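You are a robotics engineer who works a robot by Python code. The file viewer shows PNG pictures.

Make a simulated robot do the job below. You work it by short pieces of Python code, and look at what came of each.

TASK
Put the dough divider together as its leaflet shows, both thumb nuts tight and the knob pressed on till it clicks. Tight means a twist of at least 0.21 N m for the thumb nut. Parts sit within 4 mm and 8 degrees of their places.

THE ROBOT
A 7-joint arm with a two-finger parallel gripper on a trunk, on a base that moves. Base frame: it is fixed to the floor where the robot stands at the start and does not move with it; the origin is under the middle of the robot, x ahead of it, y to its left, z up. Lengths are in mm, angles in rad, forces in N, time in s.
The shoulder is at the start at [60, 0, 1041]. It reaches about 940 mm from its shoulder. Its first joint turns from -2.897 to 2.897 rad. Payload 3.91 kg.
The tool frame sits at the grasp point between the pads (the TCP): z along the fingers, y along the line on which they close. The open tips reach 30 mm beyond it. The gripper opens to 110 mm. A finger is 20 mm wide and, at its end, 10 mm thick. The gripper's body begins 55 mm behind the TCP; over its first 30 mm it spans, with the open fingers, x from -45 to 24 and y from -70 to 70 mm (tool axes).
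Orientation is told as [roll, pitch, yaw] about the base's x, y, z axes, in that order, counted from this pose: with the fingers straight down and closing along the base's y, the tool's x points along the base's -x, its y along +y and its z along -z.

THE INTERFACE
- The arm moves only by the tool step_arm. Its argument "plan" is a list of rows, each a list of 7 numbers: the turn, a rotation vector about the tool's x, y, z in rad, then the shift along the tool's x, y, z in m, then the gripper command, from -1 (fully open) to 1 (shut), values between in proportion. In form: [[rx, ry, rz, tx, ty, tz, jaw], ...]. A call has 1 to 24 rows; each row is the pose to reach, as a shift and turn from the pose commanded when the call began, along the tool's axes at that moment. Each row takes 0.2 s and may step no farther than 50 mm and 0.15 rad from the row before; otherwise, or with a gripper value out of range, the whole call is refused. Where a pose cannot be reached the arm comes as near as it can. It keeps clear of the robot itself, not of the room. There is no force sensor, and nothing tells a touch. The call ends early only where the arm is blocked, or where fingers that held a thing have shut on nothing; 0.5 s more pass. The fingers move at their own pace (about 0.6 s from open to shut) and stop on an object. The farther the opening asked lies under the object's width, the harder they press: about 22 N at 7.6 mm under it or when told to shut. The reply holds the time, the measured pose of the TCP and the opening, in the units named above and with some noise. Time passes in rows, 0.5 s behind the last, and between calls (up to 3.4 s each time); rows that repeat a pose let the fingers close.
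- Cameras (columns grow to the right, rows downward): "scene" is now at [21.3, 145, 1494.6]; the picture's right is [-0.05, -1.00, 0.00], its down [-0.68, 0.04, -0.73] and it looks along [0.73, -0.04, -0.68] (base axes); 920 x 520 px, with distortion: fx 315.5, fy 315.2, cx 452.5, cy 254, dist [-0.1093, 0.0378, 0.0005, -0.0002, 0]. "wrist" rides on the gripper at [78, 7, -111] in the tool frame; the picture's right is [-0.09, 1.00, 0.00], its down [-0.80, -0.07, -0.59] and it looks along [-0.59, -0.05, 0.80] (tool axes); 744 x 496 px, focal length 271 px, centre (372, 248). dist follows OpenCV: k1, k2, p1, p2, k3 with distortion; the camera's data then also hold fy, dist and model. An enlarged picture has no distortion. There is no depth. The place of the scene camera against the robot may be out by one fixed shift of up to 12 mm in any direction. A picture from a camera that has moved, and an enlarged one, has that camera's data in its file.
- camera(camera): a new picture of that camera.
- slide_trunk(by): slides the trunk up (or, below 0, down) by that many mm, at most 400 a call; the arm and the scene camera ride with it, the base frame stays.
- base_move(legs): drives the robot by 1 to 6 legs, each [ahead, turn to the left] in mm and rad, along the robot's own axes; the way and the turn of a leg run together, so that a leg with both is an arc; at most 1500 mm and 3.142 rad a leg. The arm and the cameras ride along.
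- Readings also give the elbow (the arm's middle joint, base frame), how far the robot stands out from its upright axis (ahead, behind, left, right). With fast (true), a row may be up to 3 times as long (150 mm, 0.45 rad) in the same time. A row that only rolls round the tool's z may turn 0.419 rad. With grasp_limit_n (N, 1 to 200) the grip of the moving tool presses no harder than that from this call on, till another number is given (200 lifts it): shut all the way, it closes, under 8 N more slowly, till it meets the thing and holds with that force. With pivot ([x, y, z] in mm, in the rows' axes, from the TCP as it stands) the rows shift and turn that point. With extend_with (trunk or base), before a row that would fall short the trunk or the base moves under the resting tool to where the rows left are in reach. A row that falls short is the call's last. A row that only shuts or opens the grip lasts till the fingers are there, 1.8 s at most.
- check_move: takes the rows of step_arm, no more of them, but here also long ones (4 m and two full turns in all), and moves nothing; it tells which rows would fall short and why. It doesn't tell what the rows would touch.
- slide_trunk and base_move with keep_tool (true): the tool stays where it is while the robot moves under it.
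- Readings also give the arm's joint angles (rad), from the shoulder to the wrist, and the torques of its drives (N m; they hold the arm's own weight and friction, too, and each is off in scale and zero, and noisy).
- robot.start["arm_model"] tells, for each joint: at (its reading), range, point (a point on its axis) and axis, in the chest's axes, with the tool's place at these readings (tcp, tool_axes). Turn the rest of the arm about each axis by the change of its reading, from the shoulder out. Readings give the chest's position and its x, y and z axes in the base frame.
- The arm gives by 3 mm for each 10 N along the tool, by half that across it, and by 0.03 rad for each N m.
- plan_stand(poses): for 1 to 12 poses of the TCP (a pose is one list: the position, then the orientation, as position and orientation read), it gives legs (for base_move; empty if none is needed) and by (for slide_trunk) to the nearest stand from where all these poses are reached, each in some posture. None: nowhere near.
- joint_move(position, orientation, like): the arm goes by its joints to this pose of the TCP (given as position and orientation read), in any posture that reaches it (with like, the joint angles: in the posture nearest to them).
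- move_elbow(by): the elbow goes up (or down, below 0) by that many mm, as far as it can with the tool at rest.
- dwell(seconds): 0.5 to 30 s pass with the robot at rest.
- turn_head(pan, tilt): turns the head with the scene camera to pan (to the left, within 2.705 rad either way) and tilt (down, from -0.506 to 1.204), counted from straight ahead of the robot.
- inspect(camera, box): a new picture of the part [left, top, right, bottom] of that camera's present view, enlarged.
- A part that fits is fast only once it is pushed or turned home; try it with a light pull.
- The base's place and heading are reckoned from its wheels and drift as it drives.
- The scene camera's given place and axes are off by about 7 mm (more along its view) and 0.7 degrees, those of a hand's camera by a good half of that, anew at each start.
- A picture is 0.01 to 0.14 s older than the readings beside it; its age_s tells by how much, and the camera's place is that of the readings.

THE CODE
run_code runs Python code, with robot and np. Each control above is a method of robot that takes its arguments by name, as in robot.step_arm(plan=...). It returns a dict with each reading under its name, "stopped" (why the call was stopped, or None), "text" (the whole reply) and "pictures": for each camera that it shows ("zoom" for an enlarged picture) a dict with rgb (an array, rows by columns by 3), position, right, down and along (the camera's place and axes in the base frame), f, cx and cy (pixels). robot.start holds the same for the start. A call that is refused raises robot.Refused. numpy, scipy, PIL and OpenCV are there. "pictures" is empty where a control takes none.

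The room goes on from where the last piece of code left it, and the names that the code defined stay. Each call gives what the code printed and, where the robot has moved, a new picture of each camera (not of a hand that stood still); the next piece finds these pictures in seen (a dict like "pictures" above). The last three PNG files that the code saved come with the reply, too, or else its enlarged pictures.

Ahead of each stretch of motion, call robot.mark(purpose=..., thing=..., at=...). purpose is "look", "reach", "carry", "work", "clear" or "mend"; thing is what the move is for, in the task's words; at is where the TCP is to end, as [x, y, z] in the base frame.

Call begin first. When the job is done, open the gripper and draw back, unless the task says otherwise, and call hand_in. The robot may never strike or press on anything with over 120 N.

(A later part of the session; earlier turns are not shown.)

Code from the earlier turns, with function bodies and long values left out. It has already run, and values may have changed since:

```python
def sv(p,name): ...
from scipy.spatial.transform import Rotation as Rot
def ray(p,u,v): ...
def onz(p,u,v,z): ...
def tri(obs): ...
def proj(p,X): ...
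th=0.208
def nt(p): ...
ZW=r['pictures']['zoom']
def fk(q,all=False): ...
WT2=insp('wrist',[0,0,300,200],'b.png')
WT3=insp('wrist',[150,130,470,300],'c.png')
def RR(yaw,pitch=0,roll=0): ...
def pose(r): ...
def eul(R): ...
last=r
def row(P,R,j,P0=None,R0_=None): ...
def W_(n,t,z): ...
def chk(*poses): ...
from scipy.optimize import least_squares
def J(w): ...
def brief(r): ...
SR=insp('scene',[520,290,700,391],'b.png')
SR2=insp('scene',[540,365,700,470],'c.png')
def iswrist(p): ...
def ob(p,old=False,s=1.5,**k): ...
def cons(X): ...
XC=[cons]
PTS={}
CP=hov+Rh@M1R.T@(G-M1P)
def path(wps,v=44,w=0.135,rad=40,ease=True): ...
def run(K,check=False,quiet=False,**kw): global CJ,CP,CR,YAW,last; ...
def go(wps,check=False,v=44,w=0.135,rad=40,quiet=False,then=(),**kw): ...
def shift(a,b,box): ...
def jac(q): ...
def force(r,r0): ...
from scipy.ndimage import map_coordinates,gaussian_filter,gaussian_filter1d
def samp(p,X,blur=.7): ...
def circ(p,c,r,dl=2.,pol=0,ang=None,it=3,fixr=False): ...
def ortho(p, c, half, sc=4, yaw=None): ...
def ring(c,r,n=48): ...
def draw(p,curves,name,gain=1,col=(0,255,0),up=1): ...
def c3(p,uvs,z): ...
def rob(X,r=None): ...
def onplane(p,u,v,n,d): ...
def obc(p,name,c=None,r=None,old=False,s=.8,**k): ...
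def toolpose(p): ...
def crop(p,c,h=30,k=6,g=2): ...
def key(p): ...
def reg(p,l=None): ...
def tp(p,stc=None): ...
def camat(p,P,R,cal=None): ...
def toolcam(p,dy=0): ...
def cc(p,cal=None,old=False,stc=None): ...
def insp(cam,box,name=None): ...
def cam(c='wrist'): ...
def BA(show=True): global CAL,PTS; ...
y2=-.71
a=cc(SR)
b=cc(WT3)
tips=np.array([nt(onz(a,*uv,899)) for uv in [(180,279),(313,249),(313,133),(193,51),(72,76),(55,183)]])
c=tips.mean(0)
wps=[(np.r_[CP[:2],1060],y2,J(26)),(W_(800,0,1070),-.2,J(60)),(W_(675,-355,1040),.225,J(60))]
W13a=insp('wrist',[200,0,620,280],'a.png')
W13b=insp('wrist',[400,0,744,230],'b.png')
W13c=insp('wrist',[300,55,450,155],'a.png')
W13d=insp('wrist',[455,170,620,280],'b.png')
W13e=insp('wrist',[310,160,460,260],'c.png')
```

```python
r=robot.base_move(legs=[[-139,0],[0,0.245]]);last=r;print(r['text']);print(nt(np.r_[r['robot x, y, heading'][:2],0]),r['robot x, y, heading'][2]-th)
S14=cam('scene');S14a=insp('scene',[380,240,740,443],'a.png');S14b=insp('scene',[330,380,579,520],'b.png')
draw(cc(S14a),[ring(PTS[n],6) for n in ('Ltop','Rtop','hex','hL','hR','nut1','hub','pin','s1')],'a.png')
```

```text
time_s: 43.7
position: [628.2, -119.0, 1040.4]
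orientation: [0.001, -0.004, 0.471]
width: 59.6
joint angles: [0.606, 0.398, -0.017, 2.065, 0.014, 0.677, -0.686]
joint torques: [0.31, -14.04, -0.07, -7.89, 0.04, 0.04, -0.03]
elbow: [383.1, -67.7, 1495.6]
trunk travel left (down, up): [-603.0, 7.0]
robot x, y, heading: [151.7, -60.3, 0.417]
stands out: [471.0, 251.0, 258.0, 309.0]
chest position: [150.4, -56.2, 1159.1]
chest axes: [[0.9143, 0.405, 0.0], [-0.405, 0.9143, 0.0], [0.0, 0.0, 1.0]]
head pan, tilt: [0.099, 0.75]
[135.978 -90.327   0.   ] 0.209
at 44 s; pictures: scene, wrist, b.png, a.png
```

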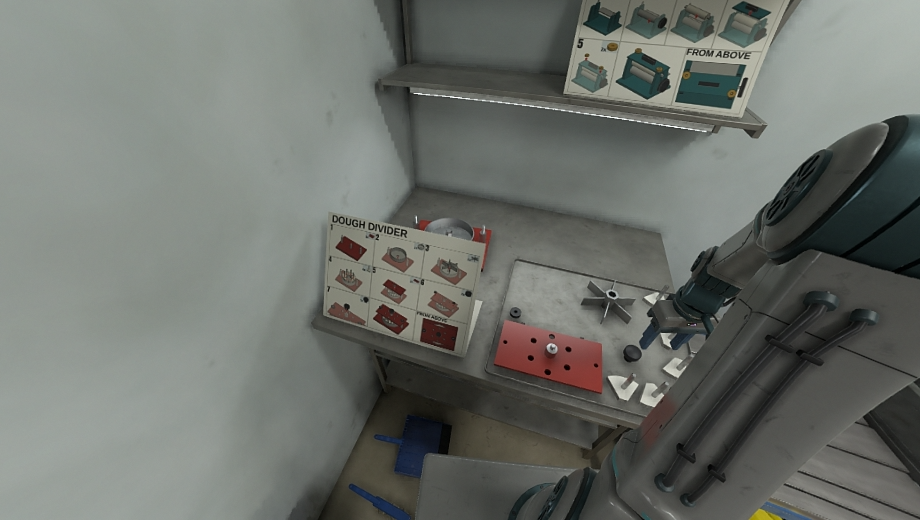

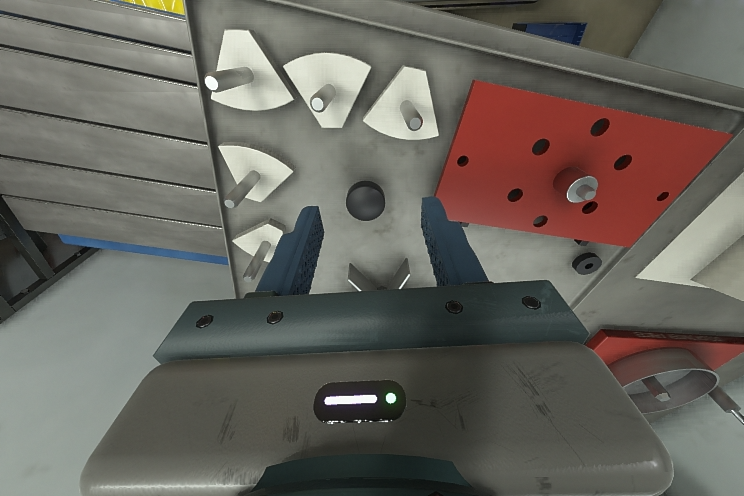

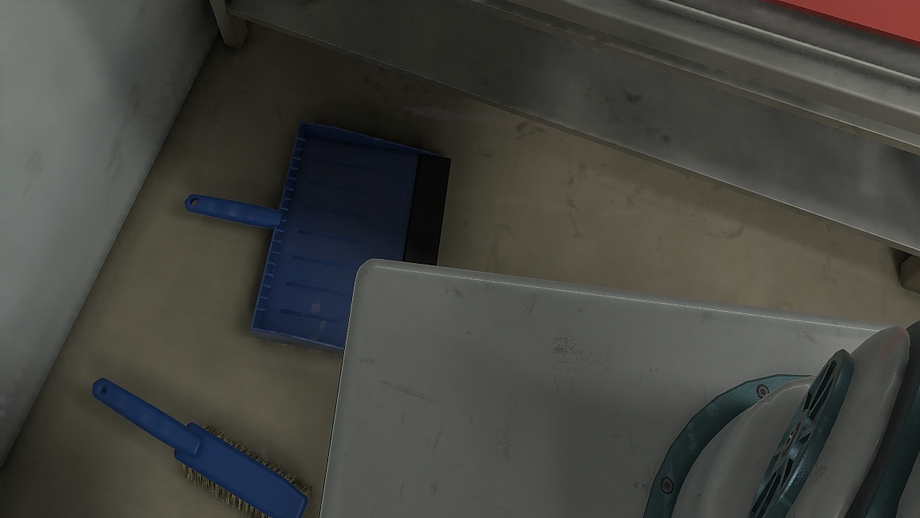

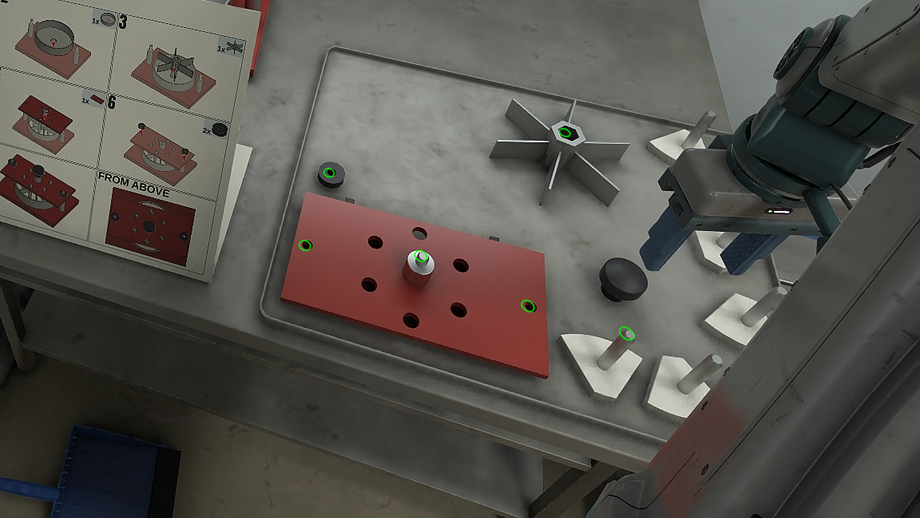

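```python
W14=cam();W14a=insp('wrist',[190,10,450,183],'a.png');W14b=insp('wrist',[420,60,744,276],'b.png');W14c=insp('wrist',[200,130,420,277],'c.png')
a=cc(S14b)
print('dust',[rob(onz(a,*uv,2)).round() for uv in [(450,158),(437,264),(252,335),(340,350)]],'brush',rob(onz(a,311,495,20)))
print('shelf',[(rob(onz(a,*uv,150)).round(),nt(onz(a,*uv,150)).round()) for uv in [(240,17),(600,138),(915,251)]])
print('box',[rob(onz(a,*uv,995)).round() for uv in [(372,259),(356,280),(895,325),(911,335)]])
print('leaf bottom',rob(onz(cc(S14a),210,281,866)),'s1',rob(PTS['s1']),'pin',rob(PTS['pin']))
```

```text
dust [array([526., 211.,   2.]), array([396., 214.,   2.]), array([294., 439.,   2.]), array([291., 325.,   2.])] brush [150.068 331.296  20.   ]
shelf [(array([629., 522., 150.]), array([643., 555., 150.])), (array([525.,  14., 150.]), array([646.,  37., 150.])), (array([ 438., -367.,  150.]), array([ 640., -355.,  150.]))]
box [array([168., 212., 995.]), array([158., 219., 995.]), array([168., -45., 995.]), array([165., -52., 995.])]
leaf bottom [427.317 169.004 866.   ] s1 [ 376.234 -213.973  942.489] pin [448.035 -42.706 922.469]
at 44 s; pictures: a.png, b.png, c.png
```

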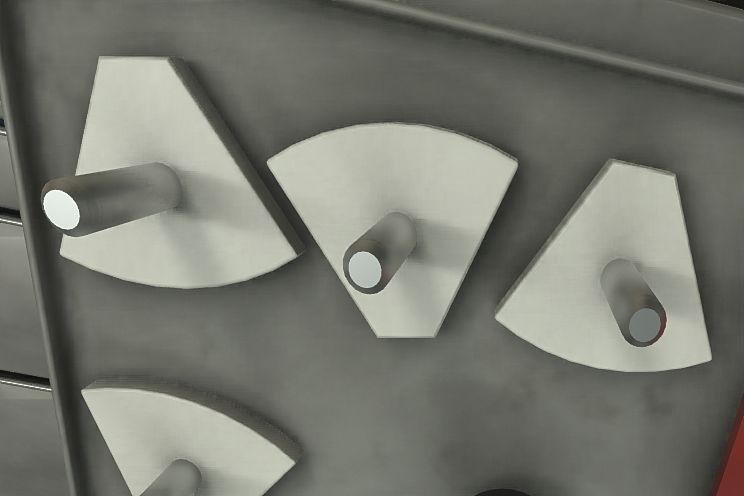

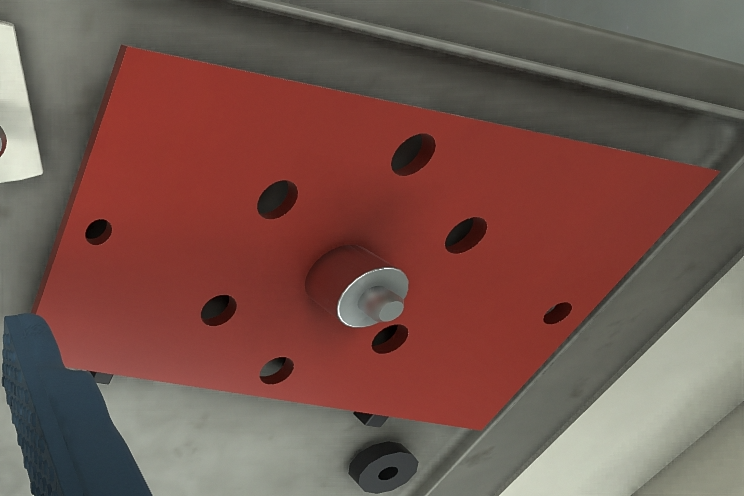

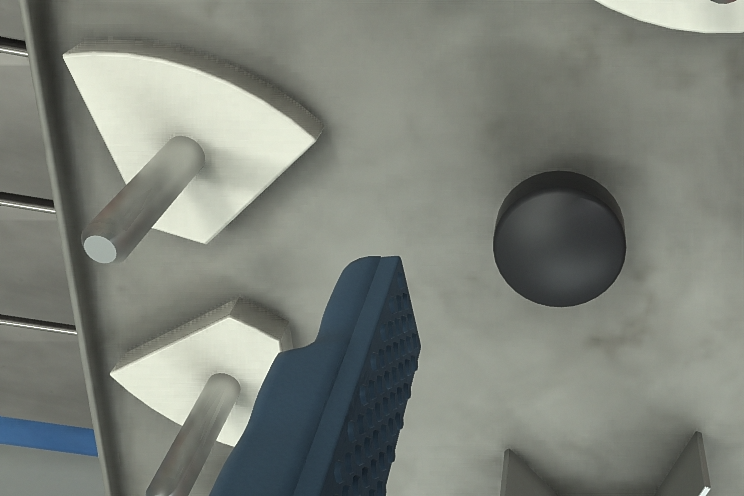

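```python
a=cc(ZW)
for z in (100,150,200,250,300): print(z,[onz(a,*uv,z)[:2].round() for uv in [(70,24),(336,1),(42,0),(357,2),(200,49),(200,43)]])
```

```text
100 [array([ 198., -228.]), array([207., 199.]), array([ 166., -263.]), array([212., 232.]), array([247., -25.]), array([239., -24.])]
150 [array([ 203., -214.]), array([212., 195.]), array([ 173., -247.]), array([216., 227.]), array([250., -20.]), array([243., -18.])]
200 [array([ 208., -199.]), array([217., 191.]), array([ 179., -231.]), array([221., 221.]), array([253., -14.]), array([246., -13.])]
250 [array([ 214., -185.]), array([222., 187.]), array([ 186., -215.]), array([225., 216.]), array([256.,  -8.]), array([249.,  -7.])]
300 [array([ 219., -170.]), array([226., 183.]), array([ 192., -199.]), array([230., 211.]), array([259.,  -2.]), array([253.,  -1.])]
at 44 s; pictures: none, as the robot has not moved
```

```python
r=robot.base_move(legs=[[203,-0.004]]);last=r;print(r['text']);print(nt(np.r_[r['robot x, y, heading'][:2],0]),r['robot x, y, heading'][2]-th)
W15=cam();S15=cam('scene')
CP,CR=tp(W15);YAW=eul(CR)[2]
W15a=insp('wrist',[250,20,520,200],'a.png')
```

```text
time_s: 45.6
position: [823.9, -34.2, 1040.5]
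orientation: [-0.001, -0.003, 0.465]
width: 59.6
joint angles: [0.606, 0.398, -0.017, 2.065, 0.014, 0.677, -0.686]
joint torques: [0.15, -14.26, -0.3, -7.68, 0.0, 0.09, 0.0]
elbow: [580.4, 16.8, 1494.4]
trunk travel left (down, up): [-603.0, 7.0]
robot x, y, heading: [346.2, 30.0, 0.41]
stands out: [472.0, 250.0, 258.0, 309.0]
chest position: [346.3, 29.3, 1158.0]
chest axes: [[0.9159, 0.4014, -0.0005], [-0.4014, 0.9159, 0.0], [0.0005, 0.0002, 1.0]]
head pan, tilt: [0.099, 0.75]
[344.933 -42.138   0.   ] 0.20199999999999999
at 46 s; pictures: scene, wrist, a.png
```

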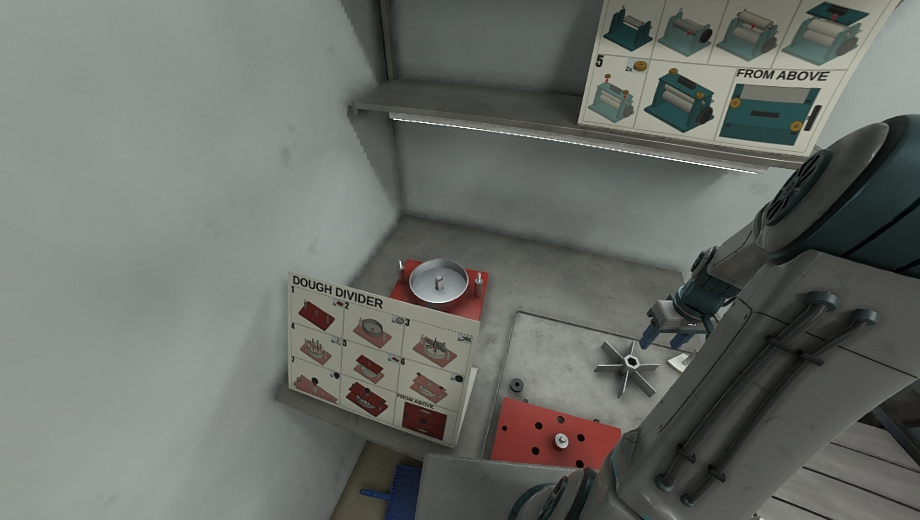

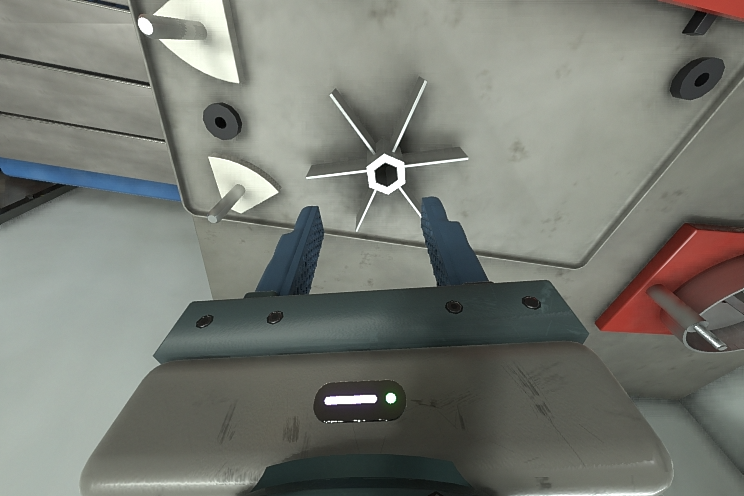

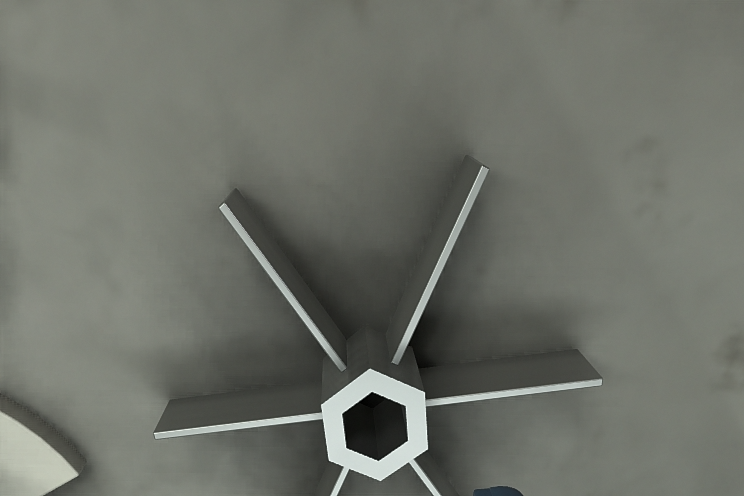

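```python
def zoomat(X,half=62,name=None,c='wrist',ref=None):
    p=ref if ref is not None else cam(c);u,v=proj(cc(p),X)[0];Hh,Ww=p['rgb'].shape[:2];hv=half*Hh/Ww
    u=np.clip(u,half,Ww-half);v=np.clip(v,hv,Hh-hv)
    return insp(c,[u-half,v-hv,u+half,v+hv],name)
def polyfit(p,segs,x0,z,dl=2.,it=4,pol=-1,fitz=False):
    # segs: list of (a,b) 2D model segments, CCW so that outward normal is to the right; x0=(x,y,yaw)
    M=[];Nn=[]
    for a,b in segs:
        a=np.array(a,float);b=np.array(b,float);L=np.linalg.norm(b-a);d=(b-a)/L
        for s in np.linspace(.12,.88,max(2,int(L/1.5))): M.append(a+(b-a)*s);Nn.append([d[1],-d[0]])
    M=np.array(M);Nn=np.array(Nn);x=np.r_[x0,0.]
    R2=lambda a:np.array([[np.cos(a),-np.sin(a)],[np.sin(a),np.cos(a)]])
    for k in range(it):
        Pw=(M+Nn*x[3])@R2(x[2]).T+x[:2];Nw=Nn@R2(x[2]).T;s=np.linspace(-dl,dl,61)
        Q=Pw[:,None]+Nw[:,None]*s[None,:,None];I=samp(p,np.concatenate([Q,np.full(Q.shape[:2]+(1,),z)],2));g=gaussian_filter1d(I,1.5,axis=1,order=1)
        g=np.linalg.norm(g,axis=2) if pol==0 else pol*g.mean(2)
        ok=~np.isnan(g).any(1);g=np.nan_to_num(g);i=g.argmax(1);m=g.max(1);ok&=(i>1)&(i<59)&(m>.2*np.median(m))
        E=Pw+Nw*s[i][:,None]
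        f=least_squares(lambda y:np.r_[((((E-y[:2])@R2(y[2])-M)*Nn).sum(1)-y[3])[ok],y[3]*.3],x,loss='cauchy',f_scale=dl/8,x_scale=[1,1,.02,1]);x=f.x;dl=max(dl*.6,min(dl,.7))
    return x,float(np.median(abs(f.fun))),int(ok.sum()),len(M)
def polysegs(V): return [(V[i],V[(i+1)%len(V)]) for i in range(len(V))]
def place(V,x,z):
    c,s=np.cos(x[2]),np.sin(x[2]);V=np.vstack([V,V[:1]]);return np.c_[V@np.array([[c,s],[-s,c]])+x[:2],np.full(len(V),z)]
HX=lambda r:r*np.array([[np.cos(a),np.sin(a)] for a in np.arange(6)*np.pi/3])
new={}
for n,uv,r_,pol in [('nut1',(703,78),5.25,1),('nut2',(220.5,122),5.25,1),('s5',(145.5,26),4.05,-1),('s6',(212.5,219),4.05,-1)]:
    c=onz(cc(W15),*uv,PTS[n][2]);z=zoomat(c,ref=W15);res=circ(cc(z),c,r_,dl=1.5,pol=pol);print(n,res,res[0]-PTS[n]);new[n]=res[0]
c=onz(cc(W15a),375,425,915);zh=zoomat(c,ref=W15);fh=polyfit(cc(zh),polysegs(HX(19.8)),[c[0],c[1],.505],PTS['hub'][2]);print(fh);new['hub']=np.r_[fh[0][:2],PTS['hub'][2]];print(new['hub']-PTS['hub'])
print(polyfit(cc(zh),polysegs(HX(12.5)),fh[0][:3],PTS['hub'][2],pol=1))
W15b=insp('wrist',[580,210,744,370],'a.png');W15c=insp('wrist',[165,135,315,235],'b.png');W15d=insp('wrist',[120,0,270,100]);S15a=insp('scene',[370,245,510,325],'c.png')
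```

```text
nut1 (array([662.539, 208.616, 879.633]), np.float64(5.275751612697216), 0.02496862460772764, 90) [ 3.273 -4.065  0.   ]
nut2 (array([ 853.708, -176.284,  879.645]), np.float64(5.289514538154634), 0.023295988263655865, 90) [ 0.573 -4.104  0.   ]
s5 (array([ 788.911, -196.646,  942.472]), np.float64(3.999234392623288), 0.022922163510731064, 90) [ 0.587 -3.703  0.   ]
s6 (array([ 917.284, -153.04 ,  942.488]), np.float64(4.001849264442225), 0.026486487323398755, 90) [ 2.069 -5.153  0.   ]
(array([830.411, -17.907,   0.502,  -0.146]), 0.02110724355856361, 75, 78)
[ 2.254 -4.167  0.   ]
(array([830.414, -17.922,   0.503,  -0.321]), 0.02312203723400713, 48, 48)
at 46 s; pictures: a.png, b.png, c.png
```

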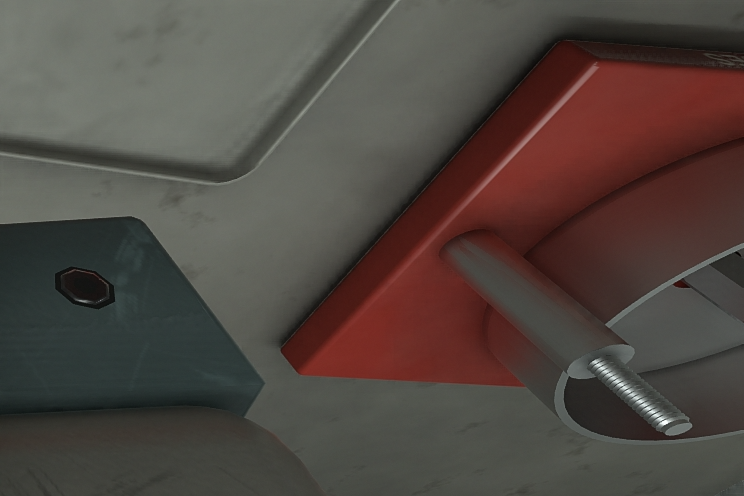

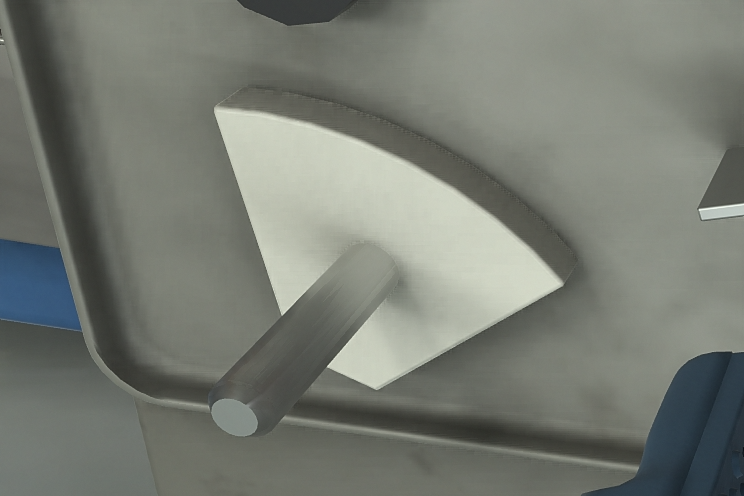

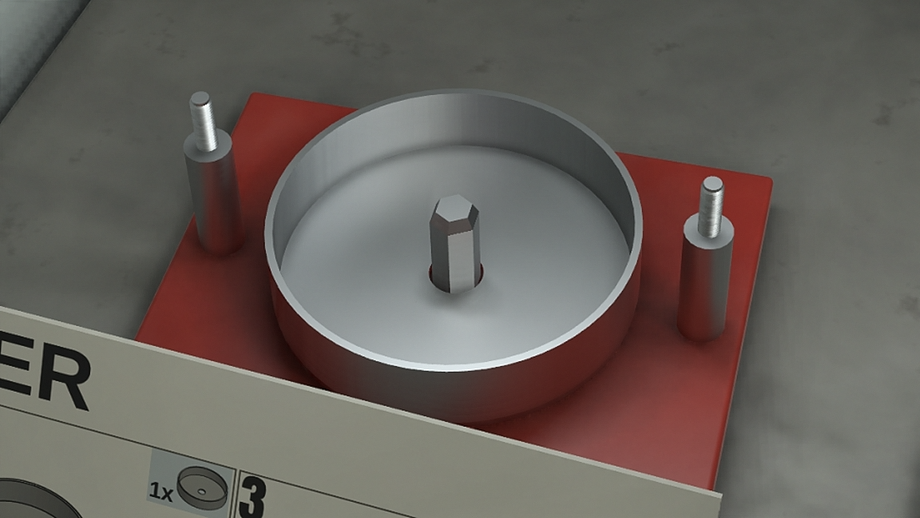

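```python
def rigid(A,B):
    A=np.array(A)[:,:2];B=np.array(B)[:,:2];ca,cb=A.mean(0),B.mean(0);H=(A-ca).T@(B-cb);t=np.arctan2(H[0,1]-H[1,0],H[0,0]+H[1,1])
    Rz=Rot.from_rotvec([0,0,t]).as_matrix();d=np.r_[cb,0]-Rz@np.r_[ca,0];print('rot',t,'res',(A@Rz[:2,:2].T+d[:2]-B).ravel().round(2));return Rz,d,t
new['Rtop']=onz(cc(W15b),678,429,PTS['Rtop'][2]);print(new['Rtop']-PTS['Rtop'])
ks=['nut1','nut2','s5','hub'];Rz,d_,dth=rigid([PTS[k] for k in ks],[new[k] for k in ks])
M={k:Rz@v+d_ for k,v in PTS.items()};M.update({k:new[k] for k in ('nut1','nut2','s5','s6','hub')})
print(M['hex'],M['Rtop'],M['Ltop'],'scene',onz(cc(S15a),454,208,930.5),onz(cc(S15a),713,183,975),onz(cc(S15a),201,98,975))
def moved(q): q=dict(q);q.update(position=Rz@q['position']+d_,right=Rz@q['right'],down=Rz@q['down'],along=Rz@q['along']);return q
for u1,u2 in [((454,113),(485,167)),((617,294),(602,383)),((104,221),(222,207))]: print(tri([(moved(cc(W13d)),*u1),(cc(W15a),*u2)]))
for u1,u2 in [((381,54),(469,155)),((540,222),(580,349))]: print(tri([(moved(cc(W13d)),*u1),(cc(W15a),*u2)]))
```

```text
[ 4.06  -5.069  0.   ]
rot -0.005778977067475508 res [-0.13  0.76  0.34 -0.31  0.21 -0.34 -0.42 -0.11]
[822.528 521.638 930.506] [855.772 411.546 975.143] [789.087 631.734 975.127] scene [823.421 523.893 930.5  ] [856.769 413.66  975.   ] [789.665 633.385 975.   ]
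(array([751.458, -16.57 , 898.81 ]), [0.04180441812348011, 0.04180441812344673])
(array([792.532,  51.009, 899.451]), [0.025643805665008547, 0.025643805664832382])
(array([790.175, -85.224, 897.809]), [0.01959163041228144, 0.019591630412279182])
(array([751.226, -16.802, 865.648]), [0.13529578781824336, 0.13529578781846505])
(array([791.006,  51.045, 866.043]), [0.3860655337570676, 0.38606553375704344])
at 46 s; pictures: none, as the robot has not moved
```

```python
GS=np.r_[M['hub'][:2],931.5];ys=.503;YB=.297+dth
robot.mark(purpose='reach',thing='knife star',at=list(GS))
go([(GS+[0,0,40],ys,J(52)),(GS,ys,J(50))],v=[35,18],rad=20)
z=insp('wrist',[300,170,440,265],'a.png');print(tp(z)[0]-CP)
fh=polyfit(toolcam(z),polysegs(HX(12.18)),[0,0,0],16.5,pol=1,dl=3);print(fh)
print(polyfit(toolcam(z),polysegs(HX(19.65)),fh[0][:3],16.5,pol=-1))
```

```text
t 47.2 stopped None P [830.8 -15.  930.8] nt [ 809.795 -186.24   930.8  ] o [0.003, -0.001, 0.502] w 51.5 
 q [0.572, 0.641, -0.002, 2.082, 0.009, 0.421, -0.672] tau [-0.06, -16.95, -0.22, -5.04, 0.0, -0.01, 0.01] elbow nt [ 643.005 -123.75  1437.9  ] chest [346.1, 29.1, 1158.0]
 rows 6 err [ 0.389  2.907 -0.7  ] [ 0.003  0.001 -0.001]
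[ 0.024  2.289 -0.704]
(array([ 0.013, -1.437, -0.002,  0.001]), 0.020069279623147092, 48, 48)
(array([-0.006, -1.433, -0.001,  0.032]), 0.023178896126024567, 76, 78)
at 47 s; pictures: scene, wrist, a.png
```

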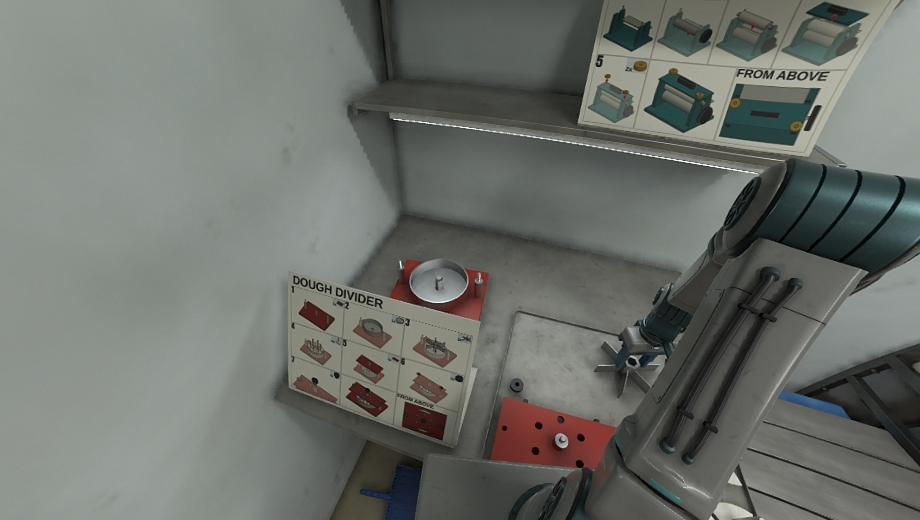

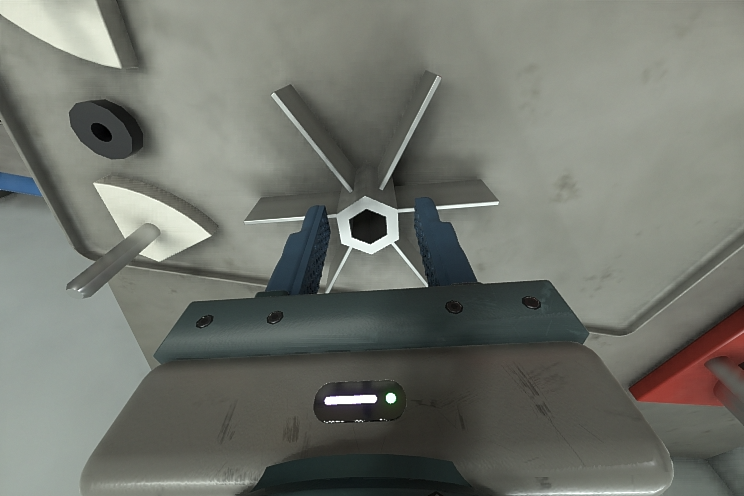

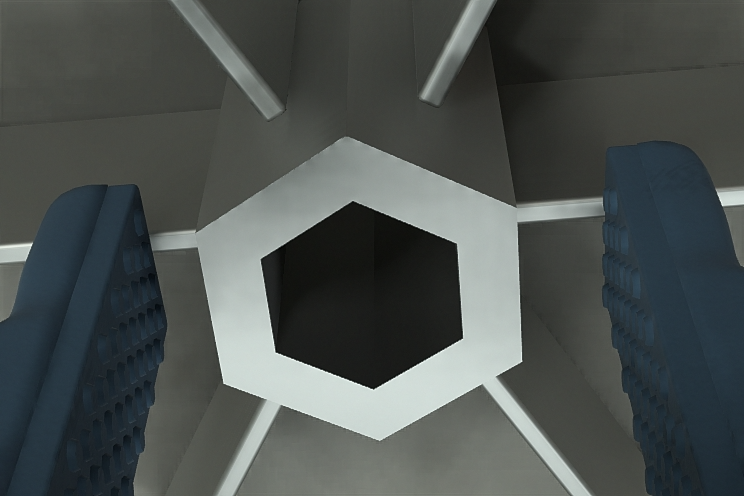

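```python
go([(GS-CR[:,1]*1,ys,1)],then=[1])
z=insp('wrist',[300,170,440,265]);print(polyfit(toolcam(z),polysegs(HX(12.18)),[0,0,0],16.5,pol=1,dl=2))
HEX=M['hex'].copy()
robot.mark(purpose='carry',thing='knife star',at=list(np.r_[HEX[:2],950]))
wps=[(np.r_[GS[:2],1000],ys,1),(W_(880,120,1065),YB,1),(np.r_[HEX[:2],1062],YB,1),(np.r_[HEX[:2],1005],YB,1)]
go(wps,v=[30,44,44,20],rad=[30,60,20])
W16=cam();print(tp(W16)[0]-CP)
W16h=insp('wrist',[300,170,440,265]);fh=polyfit(toolcam(W16h),polysegs(HX(12.18)),[0,0,0],16.5,pol=1,dl=2);print(fh)
W16L=zoomat(M['Lsh']+[0,0,10],70,'a.png',ref=W16);W16R=zoomat(M['Rsh']+[0,0,10],70,'b.png',ref=W16);W16c=insp('wrist',[220,50,520,250],'c.png')
```

```text
t 48.0 stopped None P [830.7 -17.3 932.4] nt [ 809.222 -188.47   932.4  ] o [0.001, -0.003, 0.502] w 33.8 
 q [0.576, 0.642, -0.002, 2.079, 0.009, 0.422, -0.675] tau [-0.37, -16.31, -0.5, -5.68, -0.12, -0.06, 0.02] elbow nt [ 644.177 -127.881 1438.8  ] chest [345.9, 29.1, 1158.0]
 rows 2 err [-0.193  1.483  0.9  ] [ 0.002 -0.002 -0.001]
(array([ 0.219,  0.069, -0.   , -0.02 ]), 0.022646513762169772, 48, 48)
t 52.1 stopped None P [ 820.8  524.7 1004.9] nt [ 911.461  343.893 1004.9  ] o [0.002, 0.003, 0.29] w 33.9 
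 q [-0.421, 0.883, 0.016, 1.269, -0.012, 0.99, 0.559] tau [-0.19, -23.73, -0.18, -10.36, -0.02, -0.06, 0.01] elbow nt [ 661.949  155.354 1367.1  ] chest [346.0, 29.5, 1158.0]
 rows 19 err [-1.728  3.062 -0.1  ] [ 0.001  0.003 -0.001]
[-1.88   2.737 -0.243]
(array([ 0.233,  0.058,  0.   , -0.018]), 0.021967807621408892, 48, 48)
at 52 s; pictures: scene, wrist, a.png, b.png, c.png
```

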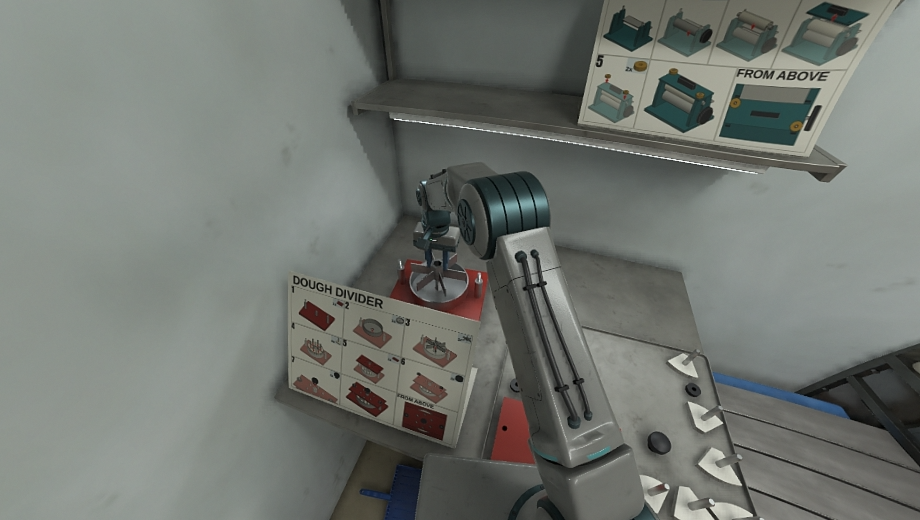

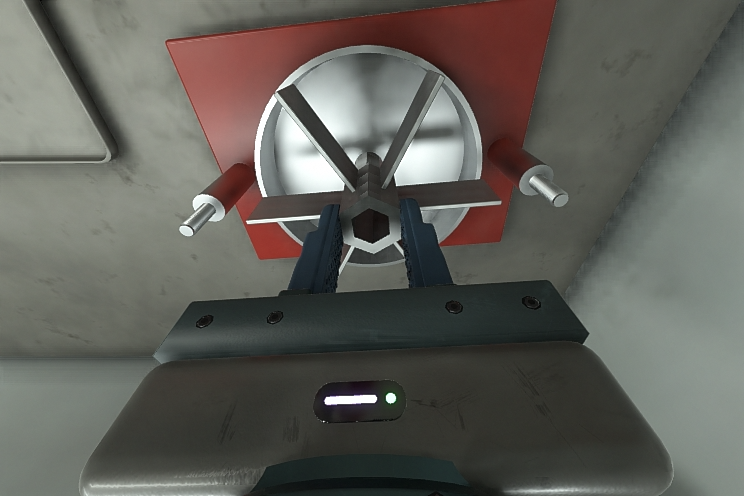

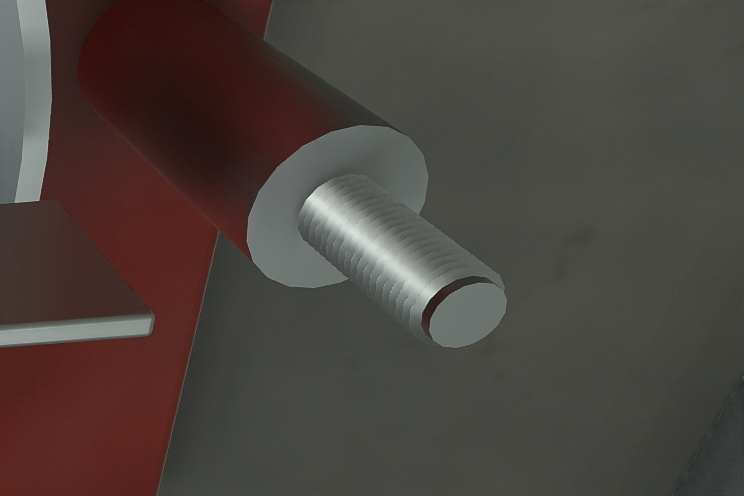

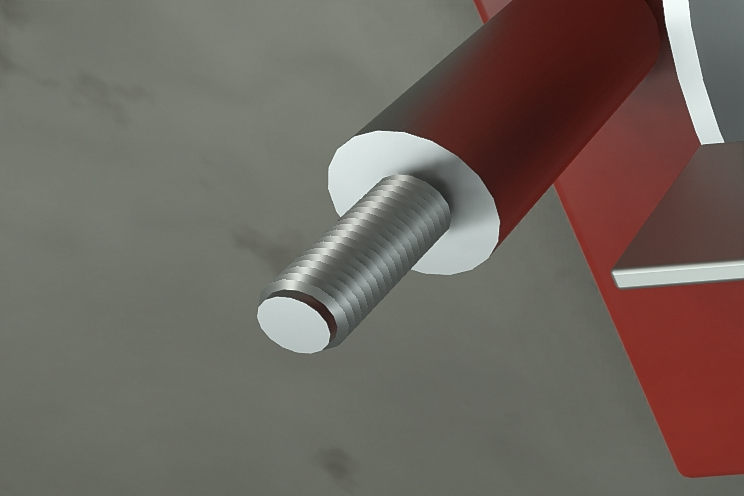

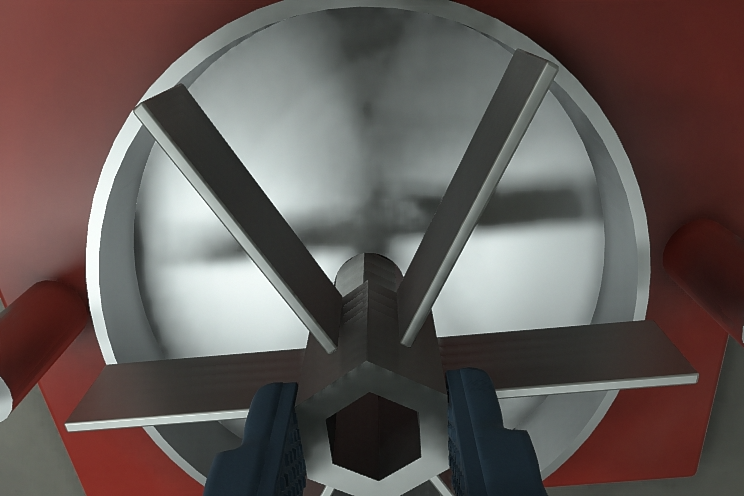

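```python
def posts(ref=None,which=('L','R'),sh=True,pr=True):
    ref=ref or cam();o={}
    for s in which:
        z=zoomat(M[s+'top']-[0,0,15 if sh else 0],62,ref=ref);a=cc(z)
        if sh:
            r1=circ(a,M[s+'sh'],12,dl=3,pol=-1,it=5);o[s+'sh']=r1[0];c=np.r_[r1[0][:2],M[s+'top'][2]]
        else: r1=None;c=M[s+'top']
        r2=circ(a,c,4,dl=.7 if sh else 2,pol=-1,it=4);o[s+'top']=r2[0]
        if pr: print(s,r1,r2)
    if len(which)==2:
        for k in (['sh'] if sh else [])+['top']:
            d=o['L'+k]-o['R'+k];o['c'+k]=(o['L'+k]+o['R'+k])/2;o['yaw']=np.arctan2(-d[0],d[1])
            print(k,'centre',o['c'+k],'dist',np.linalg.norm(d),'yaw',o['yaw'])
    return o
o=posts(W16)
print(circ(cc(W16c),np.r_[o['csh'][:2],920],85.7,dl=2,pol=-1,ang=np.arange(115,280,3)))
P_,R_=tp(W16);print('star bottom',P_+R_@[.25,.05,65.5],eul(R_))
```

```text
L (array([788.021, 631.913, 945.42 ]), np.float64(10.933281367145216), 0.029163364120647017, 78) (array([788.139, 632.16 , 975.127]), np.float64(3.995364090332608), 0.023240923842380745, 90)
R (array([854.824, 412.107, 945.357]), np.float64(10.948292100972452), 0.02900190524485602, 76) (array([855.028, 412.005, 975.143]), np.float64(4.00812606162636), 0.0230235824815348, 90)
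sh centre [821.423 522.01  945.388] dist 229.7325320793651 yaw 0.29504877747167635
top centre [821.584 522.082 975.135] dist 230.09160123251078 yaw 0.294960721356974
(array([823.207, 523.03 , 920.   ]), np.float64(86.04952364963592), 0.0177105008455527, 45)
star bottom [820.134 524.426 939.258] [0.002 0.003 0.29 ]
at 52 s; pictures: 167_zoom.png, 168_zoom.png
```

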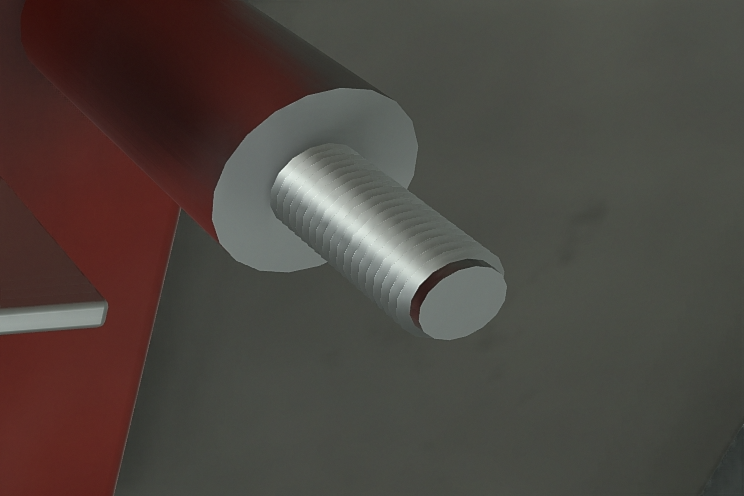

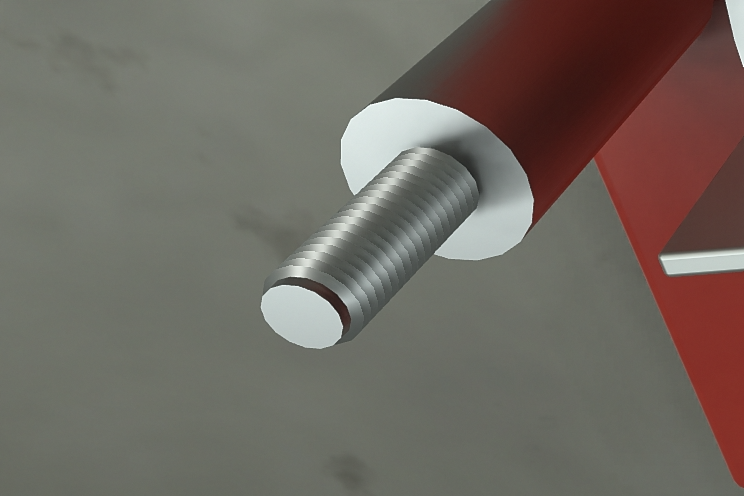

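```python
YB=.295;HEX=np.r_[821.5,522.05,930.5];M['hex']=HEX
ub=np.array([-np.sin(YB),np.cos(YB),0])
def setbase(c,yb):
    global HEX,YB,ub
    YB=yb;HEX=np.r_[c[:2],930.5];M['hex']=HEX;ub=np.array([-np.sin(YB),np.cos(YB),0])
    for s,k in (('L',1),('R',-1)):
        M[s+'top']=np.r_[(HEX+k*115*ub)[:2],975.2];M[s+'sh']=np.r_[(HEX+k*115*ub)[:2],945.2]
setbase(HEX,YB)
go([([822.7,520.2,995],YB,1)],v=5)
W17=cam();print(tp(W17)[0]-CP);o=posts(W17,pr=False);P_,R_=tp(W17);print('star bottom',P_+R_@[.25,.05,65.5],eul(R_))
S17=insp('scene',[370,235,510,315],'a.png')
```

```text
t 53.4 stopped None P [821.8 522.5 996. ] nt [911.985 341.533 996.   ] o [0.002, 0.001, 0.29] w 33.9 
 q [-0.415, 0.89, 0.016, 1.281, -0.012, 0.97, 0.553] tau [0.23, -23.13, -0.18, -10.17, 0.0, -0.04, -0.05] elbow nt [ 663.808  154.961 1367.4  ] chest [346.0, 29.6, 1158.0]
 rows 4 err [-0.9  2.3  1. ] [ 0.002  0.002 -0.005]
[-1.192  1.751  1.393]
sh centre [821.386 522.655 945.2  ] dist 230.41448031813408 yaw 0.2955257153478156
top centre [821.413 522.666 975.2  ] dist 230.51247802448611 yaw 0.2956343890400795
star bottom [821.13  522.053 930.893] [0.002 0.001 0.291]
at 53 s; pictures: scene, wrist, a.png
```

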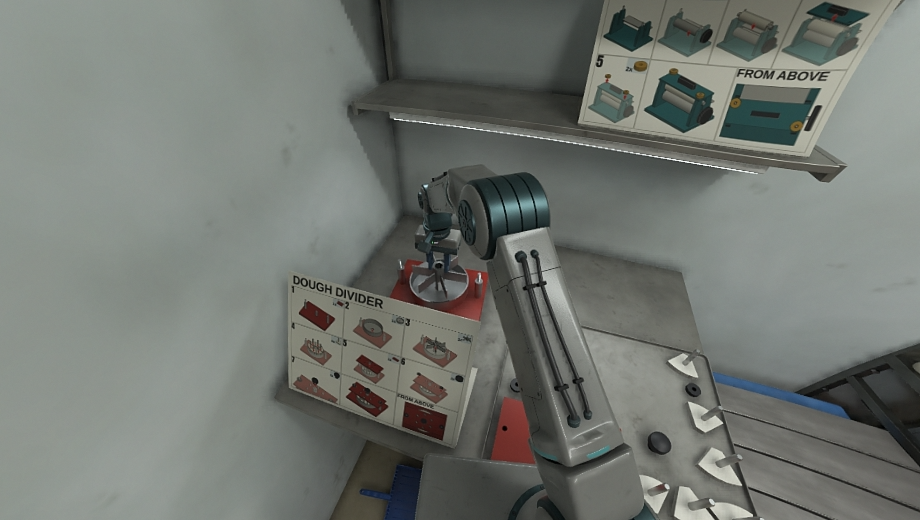

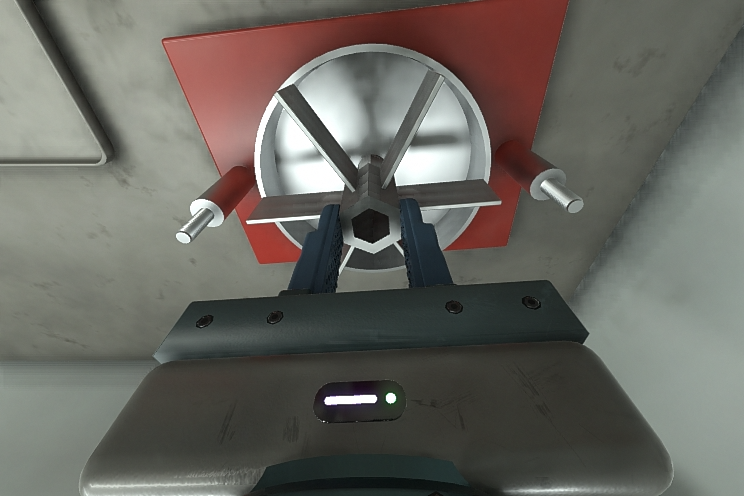

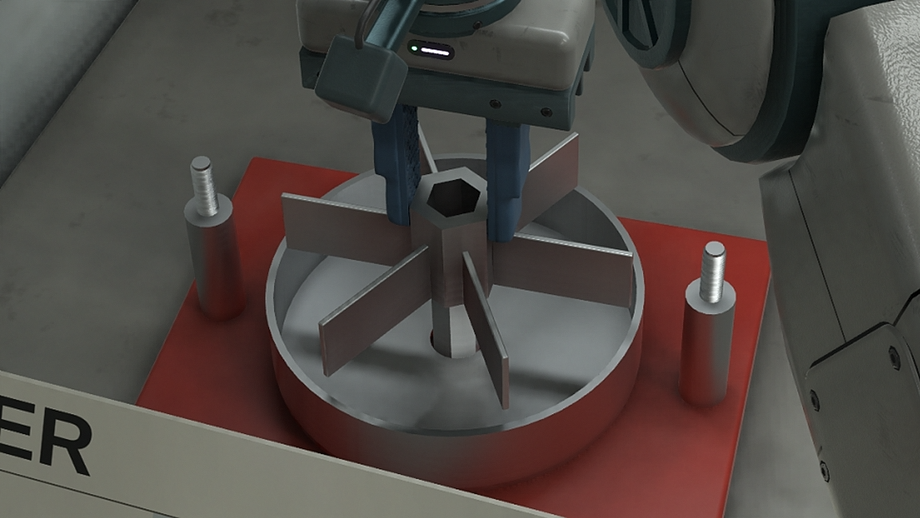

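```python
RF=last
go([([822.9,520.6,990],YB+.003,1),([822.9,520.6,975],YB+.003,1),([822.9,520.6,947.5],YB+.003,1)],v=[4,5,8],rad=2)
print(force(last,RF))
W18=cam();print(tp(W18)[0]-CP);o=posts(W18,pr=False);P_,R_=tp(W18);print('star bottom',P_+R_@[.25,.05,65.5],eul(R_))
W18h=insp('wrist',[300,170,440,265],'b.png');print(polyfit(toolcam(W18h),polysegs(HX(12.18)),[0,0,0],16.5,pol=1,dl=2))
S18=insp('scene',[370,235,510,315],'a.png')
```

```text
t 55.6 stopped None P [823.6 523.6 952.1] nt [913.973 342.238 952.1  ] o [0.004, 0.001, 0.3] w 33.9 
 q [-0.414, 0.962, 0.017, 1.279, -0.012, 0.901, 0.546] tau [1.42, -19.39, -0.94, -8.05, -0.36, -0.1, -0.1] elbow nt [ 675.324  164.489 1344.6  ] chest [345.7, 29.1, 1158.6]
 rows 10 err [0.7 3.  4.6] [0.004 0.002 0.002]
[ 0.818 -1.621 -5.818]
[-0.399  2.502  4.355]
sh centre [821.702 523.022 945.2  ] dist 229.89275883835825 yaw 0.2957612253275635
top centre [821.655 523.011 975.2  ] dist 229.88159266353188 yaw 0.29595667211839466
star bottom [822.138 523.227 886.356] [0.003 0.001 0.3  ]
(array([ 0.248,  0.071,  0.   , -0.001]), 0.021961453606643592, 48, 48)
at 56 s; pictures: scene, wrist, b.png, a.png
```

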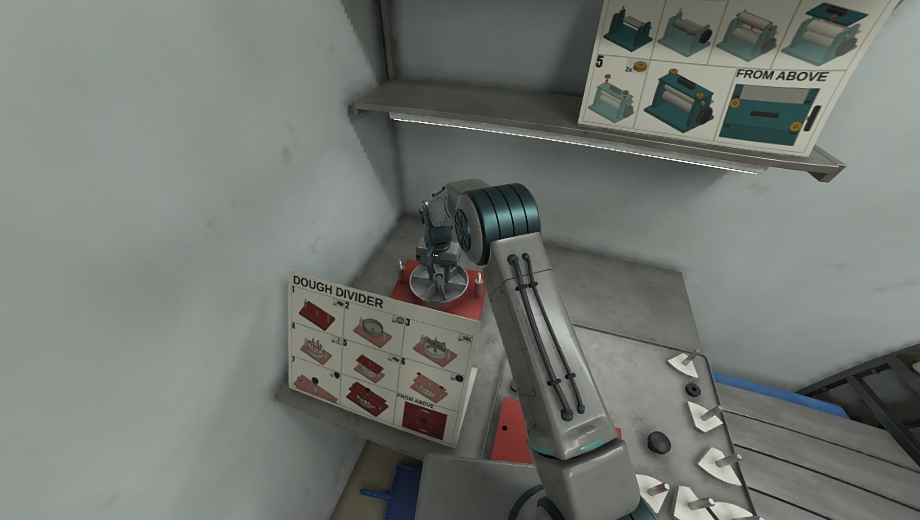

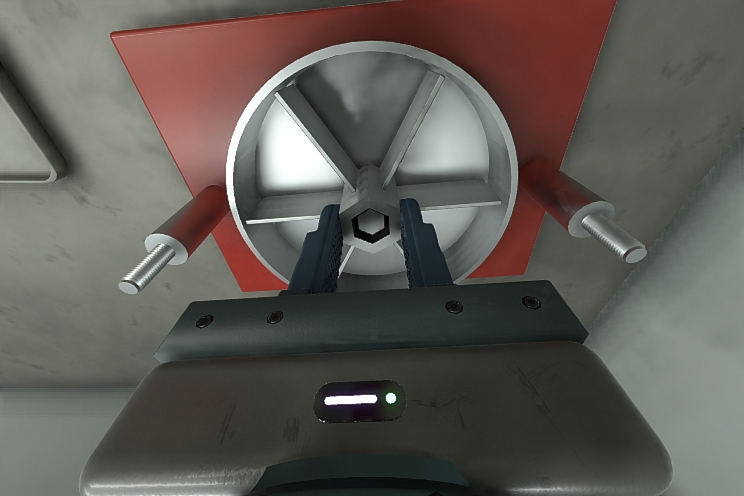

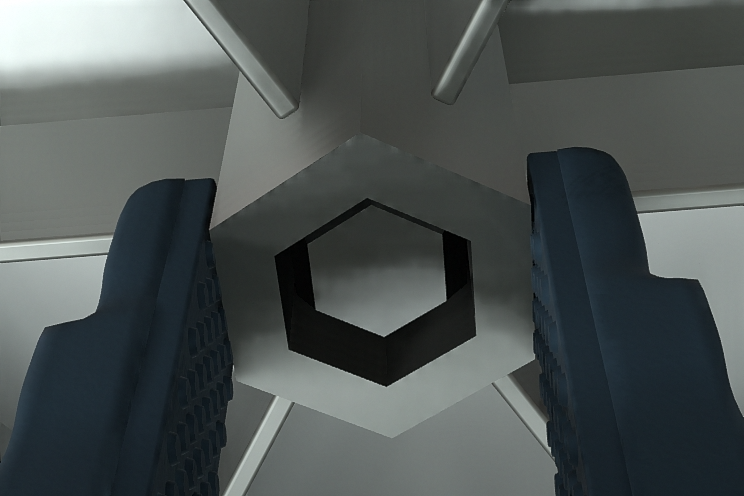

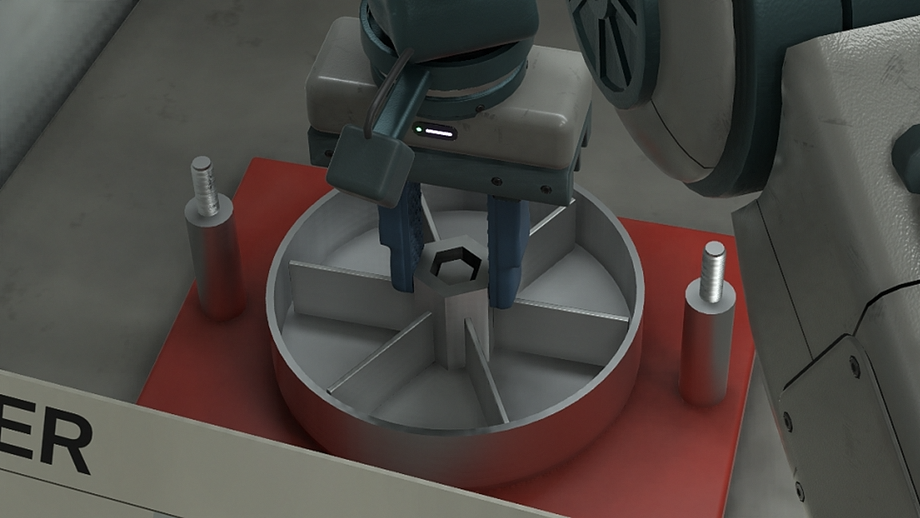

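```python
setbase([821.6,522.6],.2955)
arc=[(79.8*np.cos(a)-52,79.8*np.sin(a)) for a in np.linspace(-.489,.489,8)]
WV=np.array([(-30.6,-9.4)]+arc+[(-30.6,9.4)]);WS=polysegs(WV)
def wfit(a,stem_uv,narrow_uv,zs=942.5,zw=877.8):
    s=circ(a,onz(a,*stem_uv,zs),4,dl=1.2,pol=0)[0];n_=onz(a,*narrow_uv,zw);y=np.arctan2(s[1]-n_[1],s[0]-n_[0])
    f=polyfit(a,WS,[s[0],s[1],y],zw,dl=2.5,pol=-1);print(s,f,np.degrees(f[0][2]));return s,f[0]
WD={}
WD[1]=wfit(cc(W14a),(644,325),(643,167));WD[2]=wfit(cc(W14a),(365,270),(407,337));WD[3]=wfit(cc(W14a),(61,210),(134,57))
WD[4]=wfit(moved(cc(W13c)),(308,351),(305,436));WD[5]=wfit(moved(cc(W13e)),(342,341),(382,65));WD[6]=wfit(cc(W15c),(234,417),(338,372))
_=wfit(cc(W14c),(100,249),(175,236))
off=WD[4][0]-_[0];print(off)
for k in (1,2,3): WD[k]=(WD[k][0]+off,WD[k][1])
for k in WD:
    p=np.r_[WD[k][0][:2],935];print(k,nt(p),rob(p),chk((W_(800,-100,1060),RR(0)),(p+[0,0,90],RR(0)),(p,RR(0))))
p=np.r_[WD[1][0][:2],935];sh=np.array(last['chest position'])+60*np.array(last['chest axes'][0]);ya=np.arctan2(*(p-sh)[1::-1]);print(ya,np.linalg.norm((p-sh)[:2]))
for t in (.25,.35,.45): print(t,chk((W_(800,-100,1060),RR(0)),(p+[0,0,90],RR(ya,t)),(p,RR(ya,t))))
for k in range(6):
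    p=HEX+52*np.array([np.cos(YB+k*np.pi/3),np.sin(YB+k*np.pi/3),0]);print(k,np.linalg.norm((p-sh)[:2]))
print(np.linalg.norm((M['Ltop']-sh)[:2]))
```

```text
[ 580.957 -103.055  942.5  ] (array([ 581.156, -102.951,    0.205,    0.143]), 0.06762754348805032, 135, 135) 11.76756619308811
[ 595.368 -172.441  942.5  ] (array([ 595.325, -172.418,   -2.764,    0.218]), 0.060283132979919524, 135, 135) -158.38816018273945
[ 609.775 -241.794  942.5  ] (array([ 610.147, -241.811,    0.376,    0.026]), 0.055024410884306534, 121, 135) 21.520076707691477
[ 701.888 -222.746  942.5  ] (array([ 701.857, -222.761,   -3.111,    0.274]), 0.04230158110771426, 135, 135) -178.2295463666142
[ 789.125 -196.994  942.5  ] (array([ 789.22 , -197.085,   -0.198,    0.241]), 0.0634064064989549, 126, 135) -11.372875324285683
[ 917.263 -153.049  942.5  ] (array([ 917.257, -153.113,    2.97 ,    0.183]), 0.052782419118295065, 128, 135) 170.1624976373149
[ 699.743 -223.189  942.5  ] (array([ 699.817, -223.152,   -3.113,    0.181]), 0.0558706396049546, 128, 135) -178.37968333166557
[2.145 0.442 0.   ]
1 [ 549.344 -220.813  935.   ] [ 164.985 -216.15   934.881] would fall short: row 2, 3 (row 2: joint 4 at its end (1 is at the shoulder); short by 90.0 mm and 0.0 rad; the last pose is in reach with the trunk moved by -200.0 mm; with extend_with the robot looks for a place from which the rows are in reach)
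2 [ 549.116 -291.68   935.   ] [ 150.317 -285.482  934.874] every row is in reach
3 [ 548.89  -362.514  935.   ] [ 135.658 -354.781  934.867] every row is in reach
4 [ 640.761 -362.887  935.   ] [ 225.523 -373.873  934.822] every row is in reach
5 [ 731.437 -355.705  935.   ] [ 315.757 -385.323  934.778] every row is in reach
6 [ 865.887 -339.168  935.   ] [ 450.754 -396.538  934.714] every row is in reach
-0.7067882307049994 239.9286717745703
0.25 every row is in reach
0.35 every row is in reach
0.45 every row is in reach
0 675.5315508896974
1 676.5336700564284
2 633.7188903548484
3 586.6400316996449
4 585.484070082167
5 631.577209094359
697.0320670534276
at 56 s; pictures: scene, wrist
```

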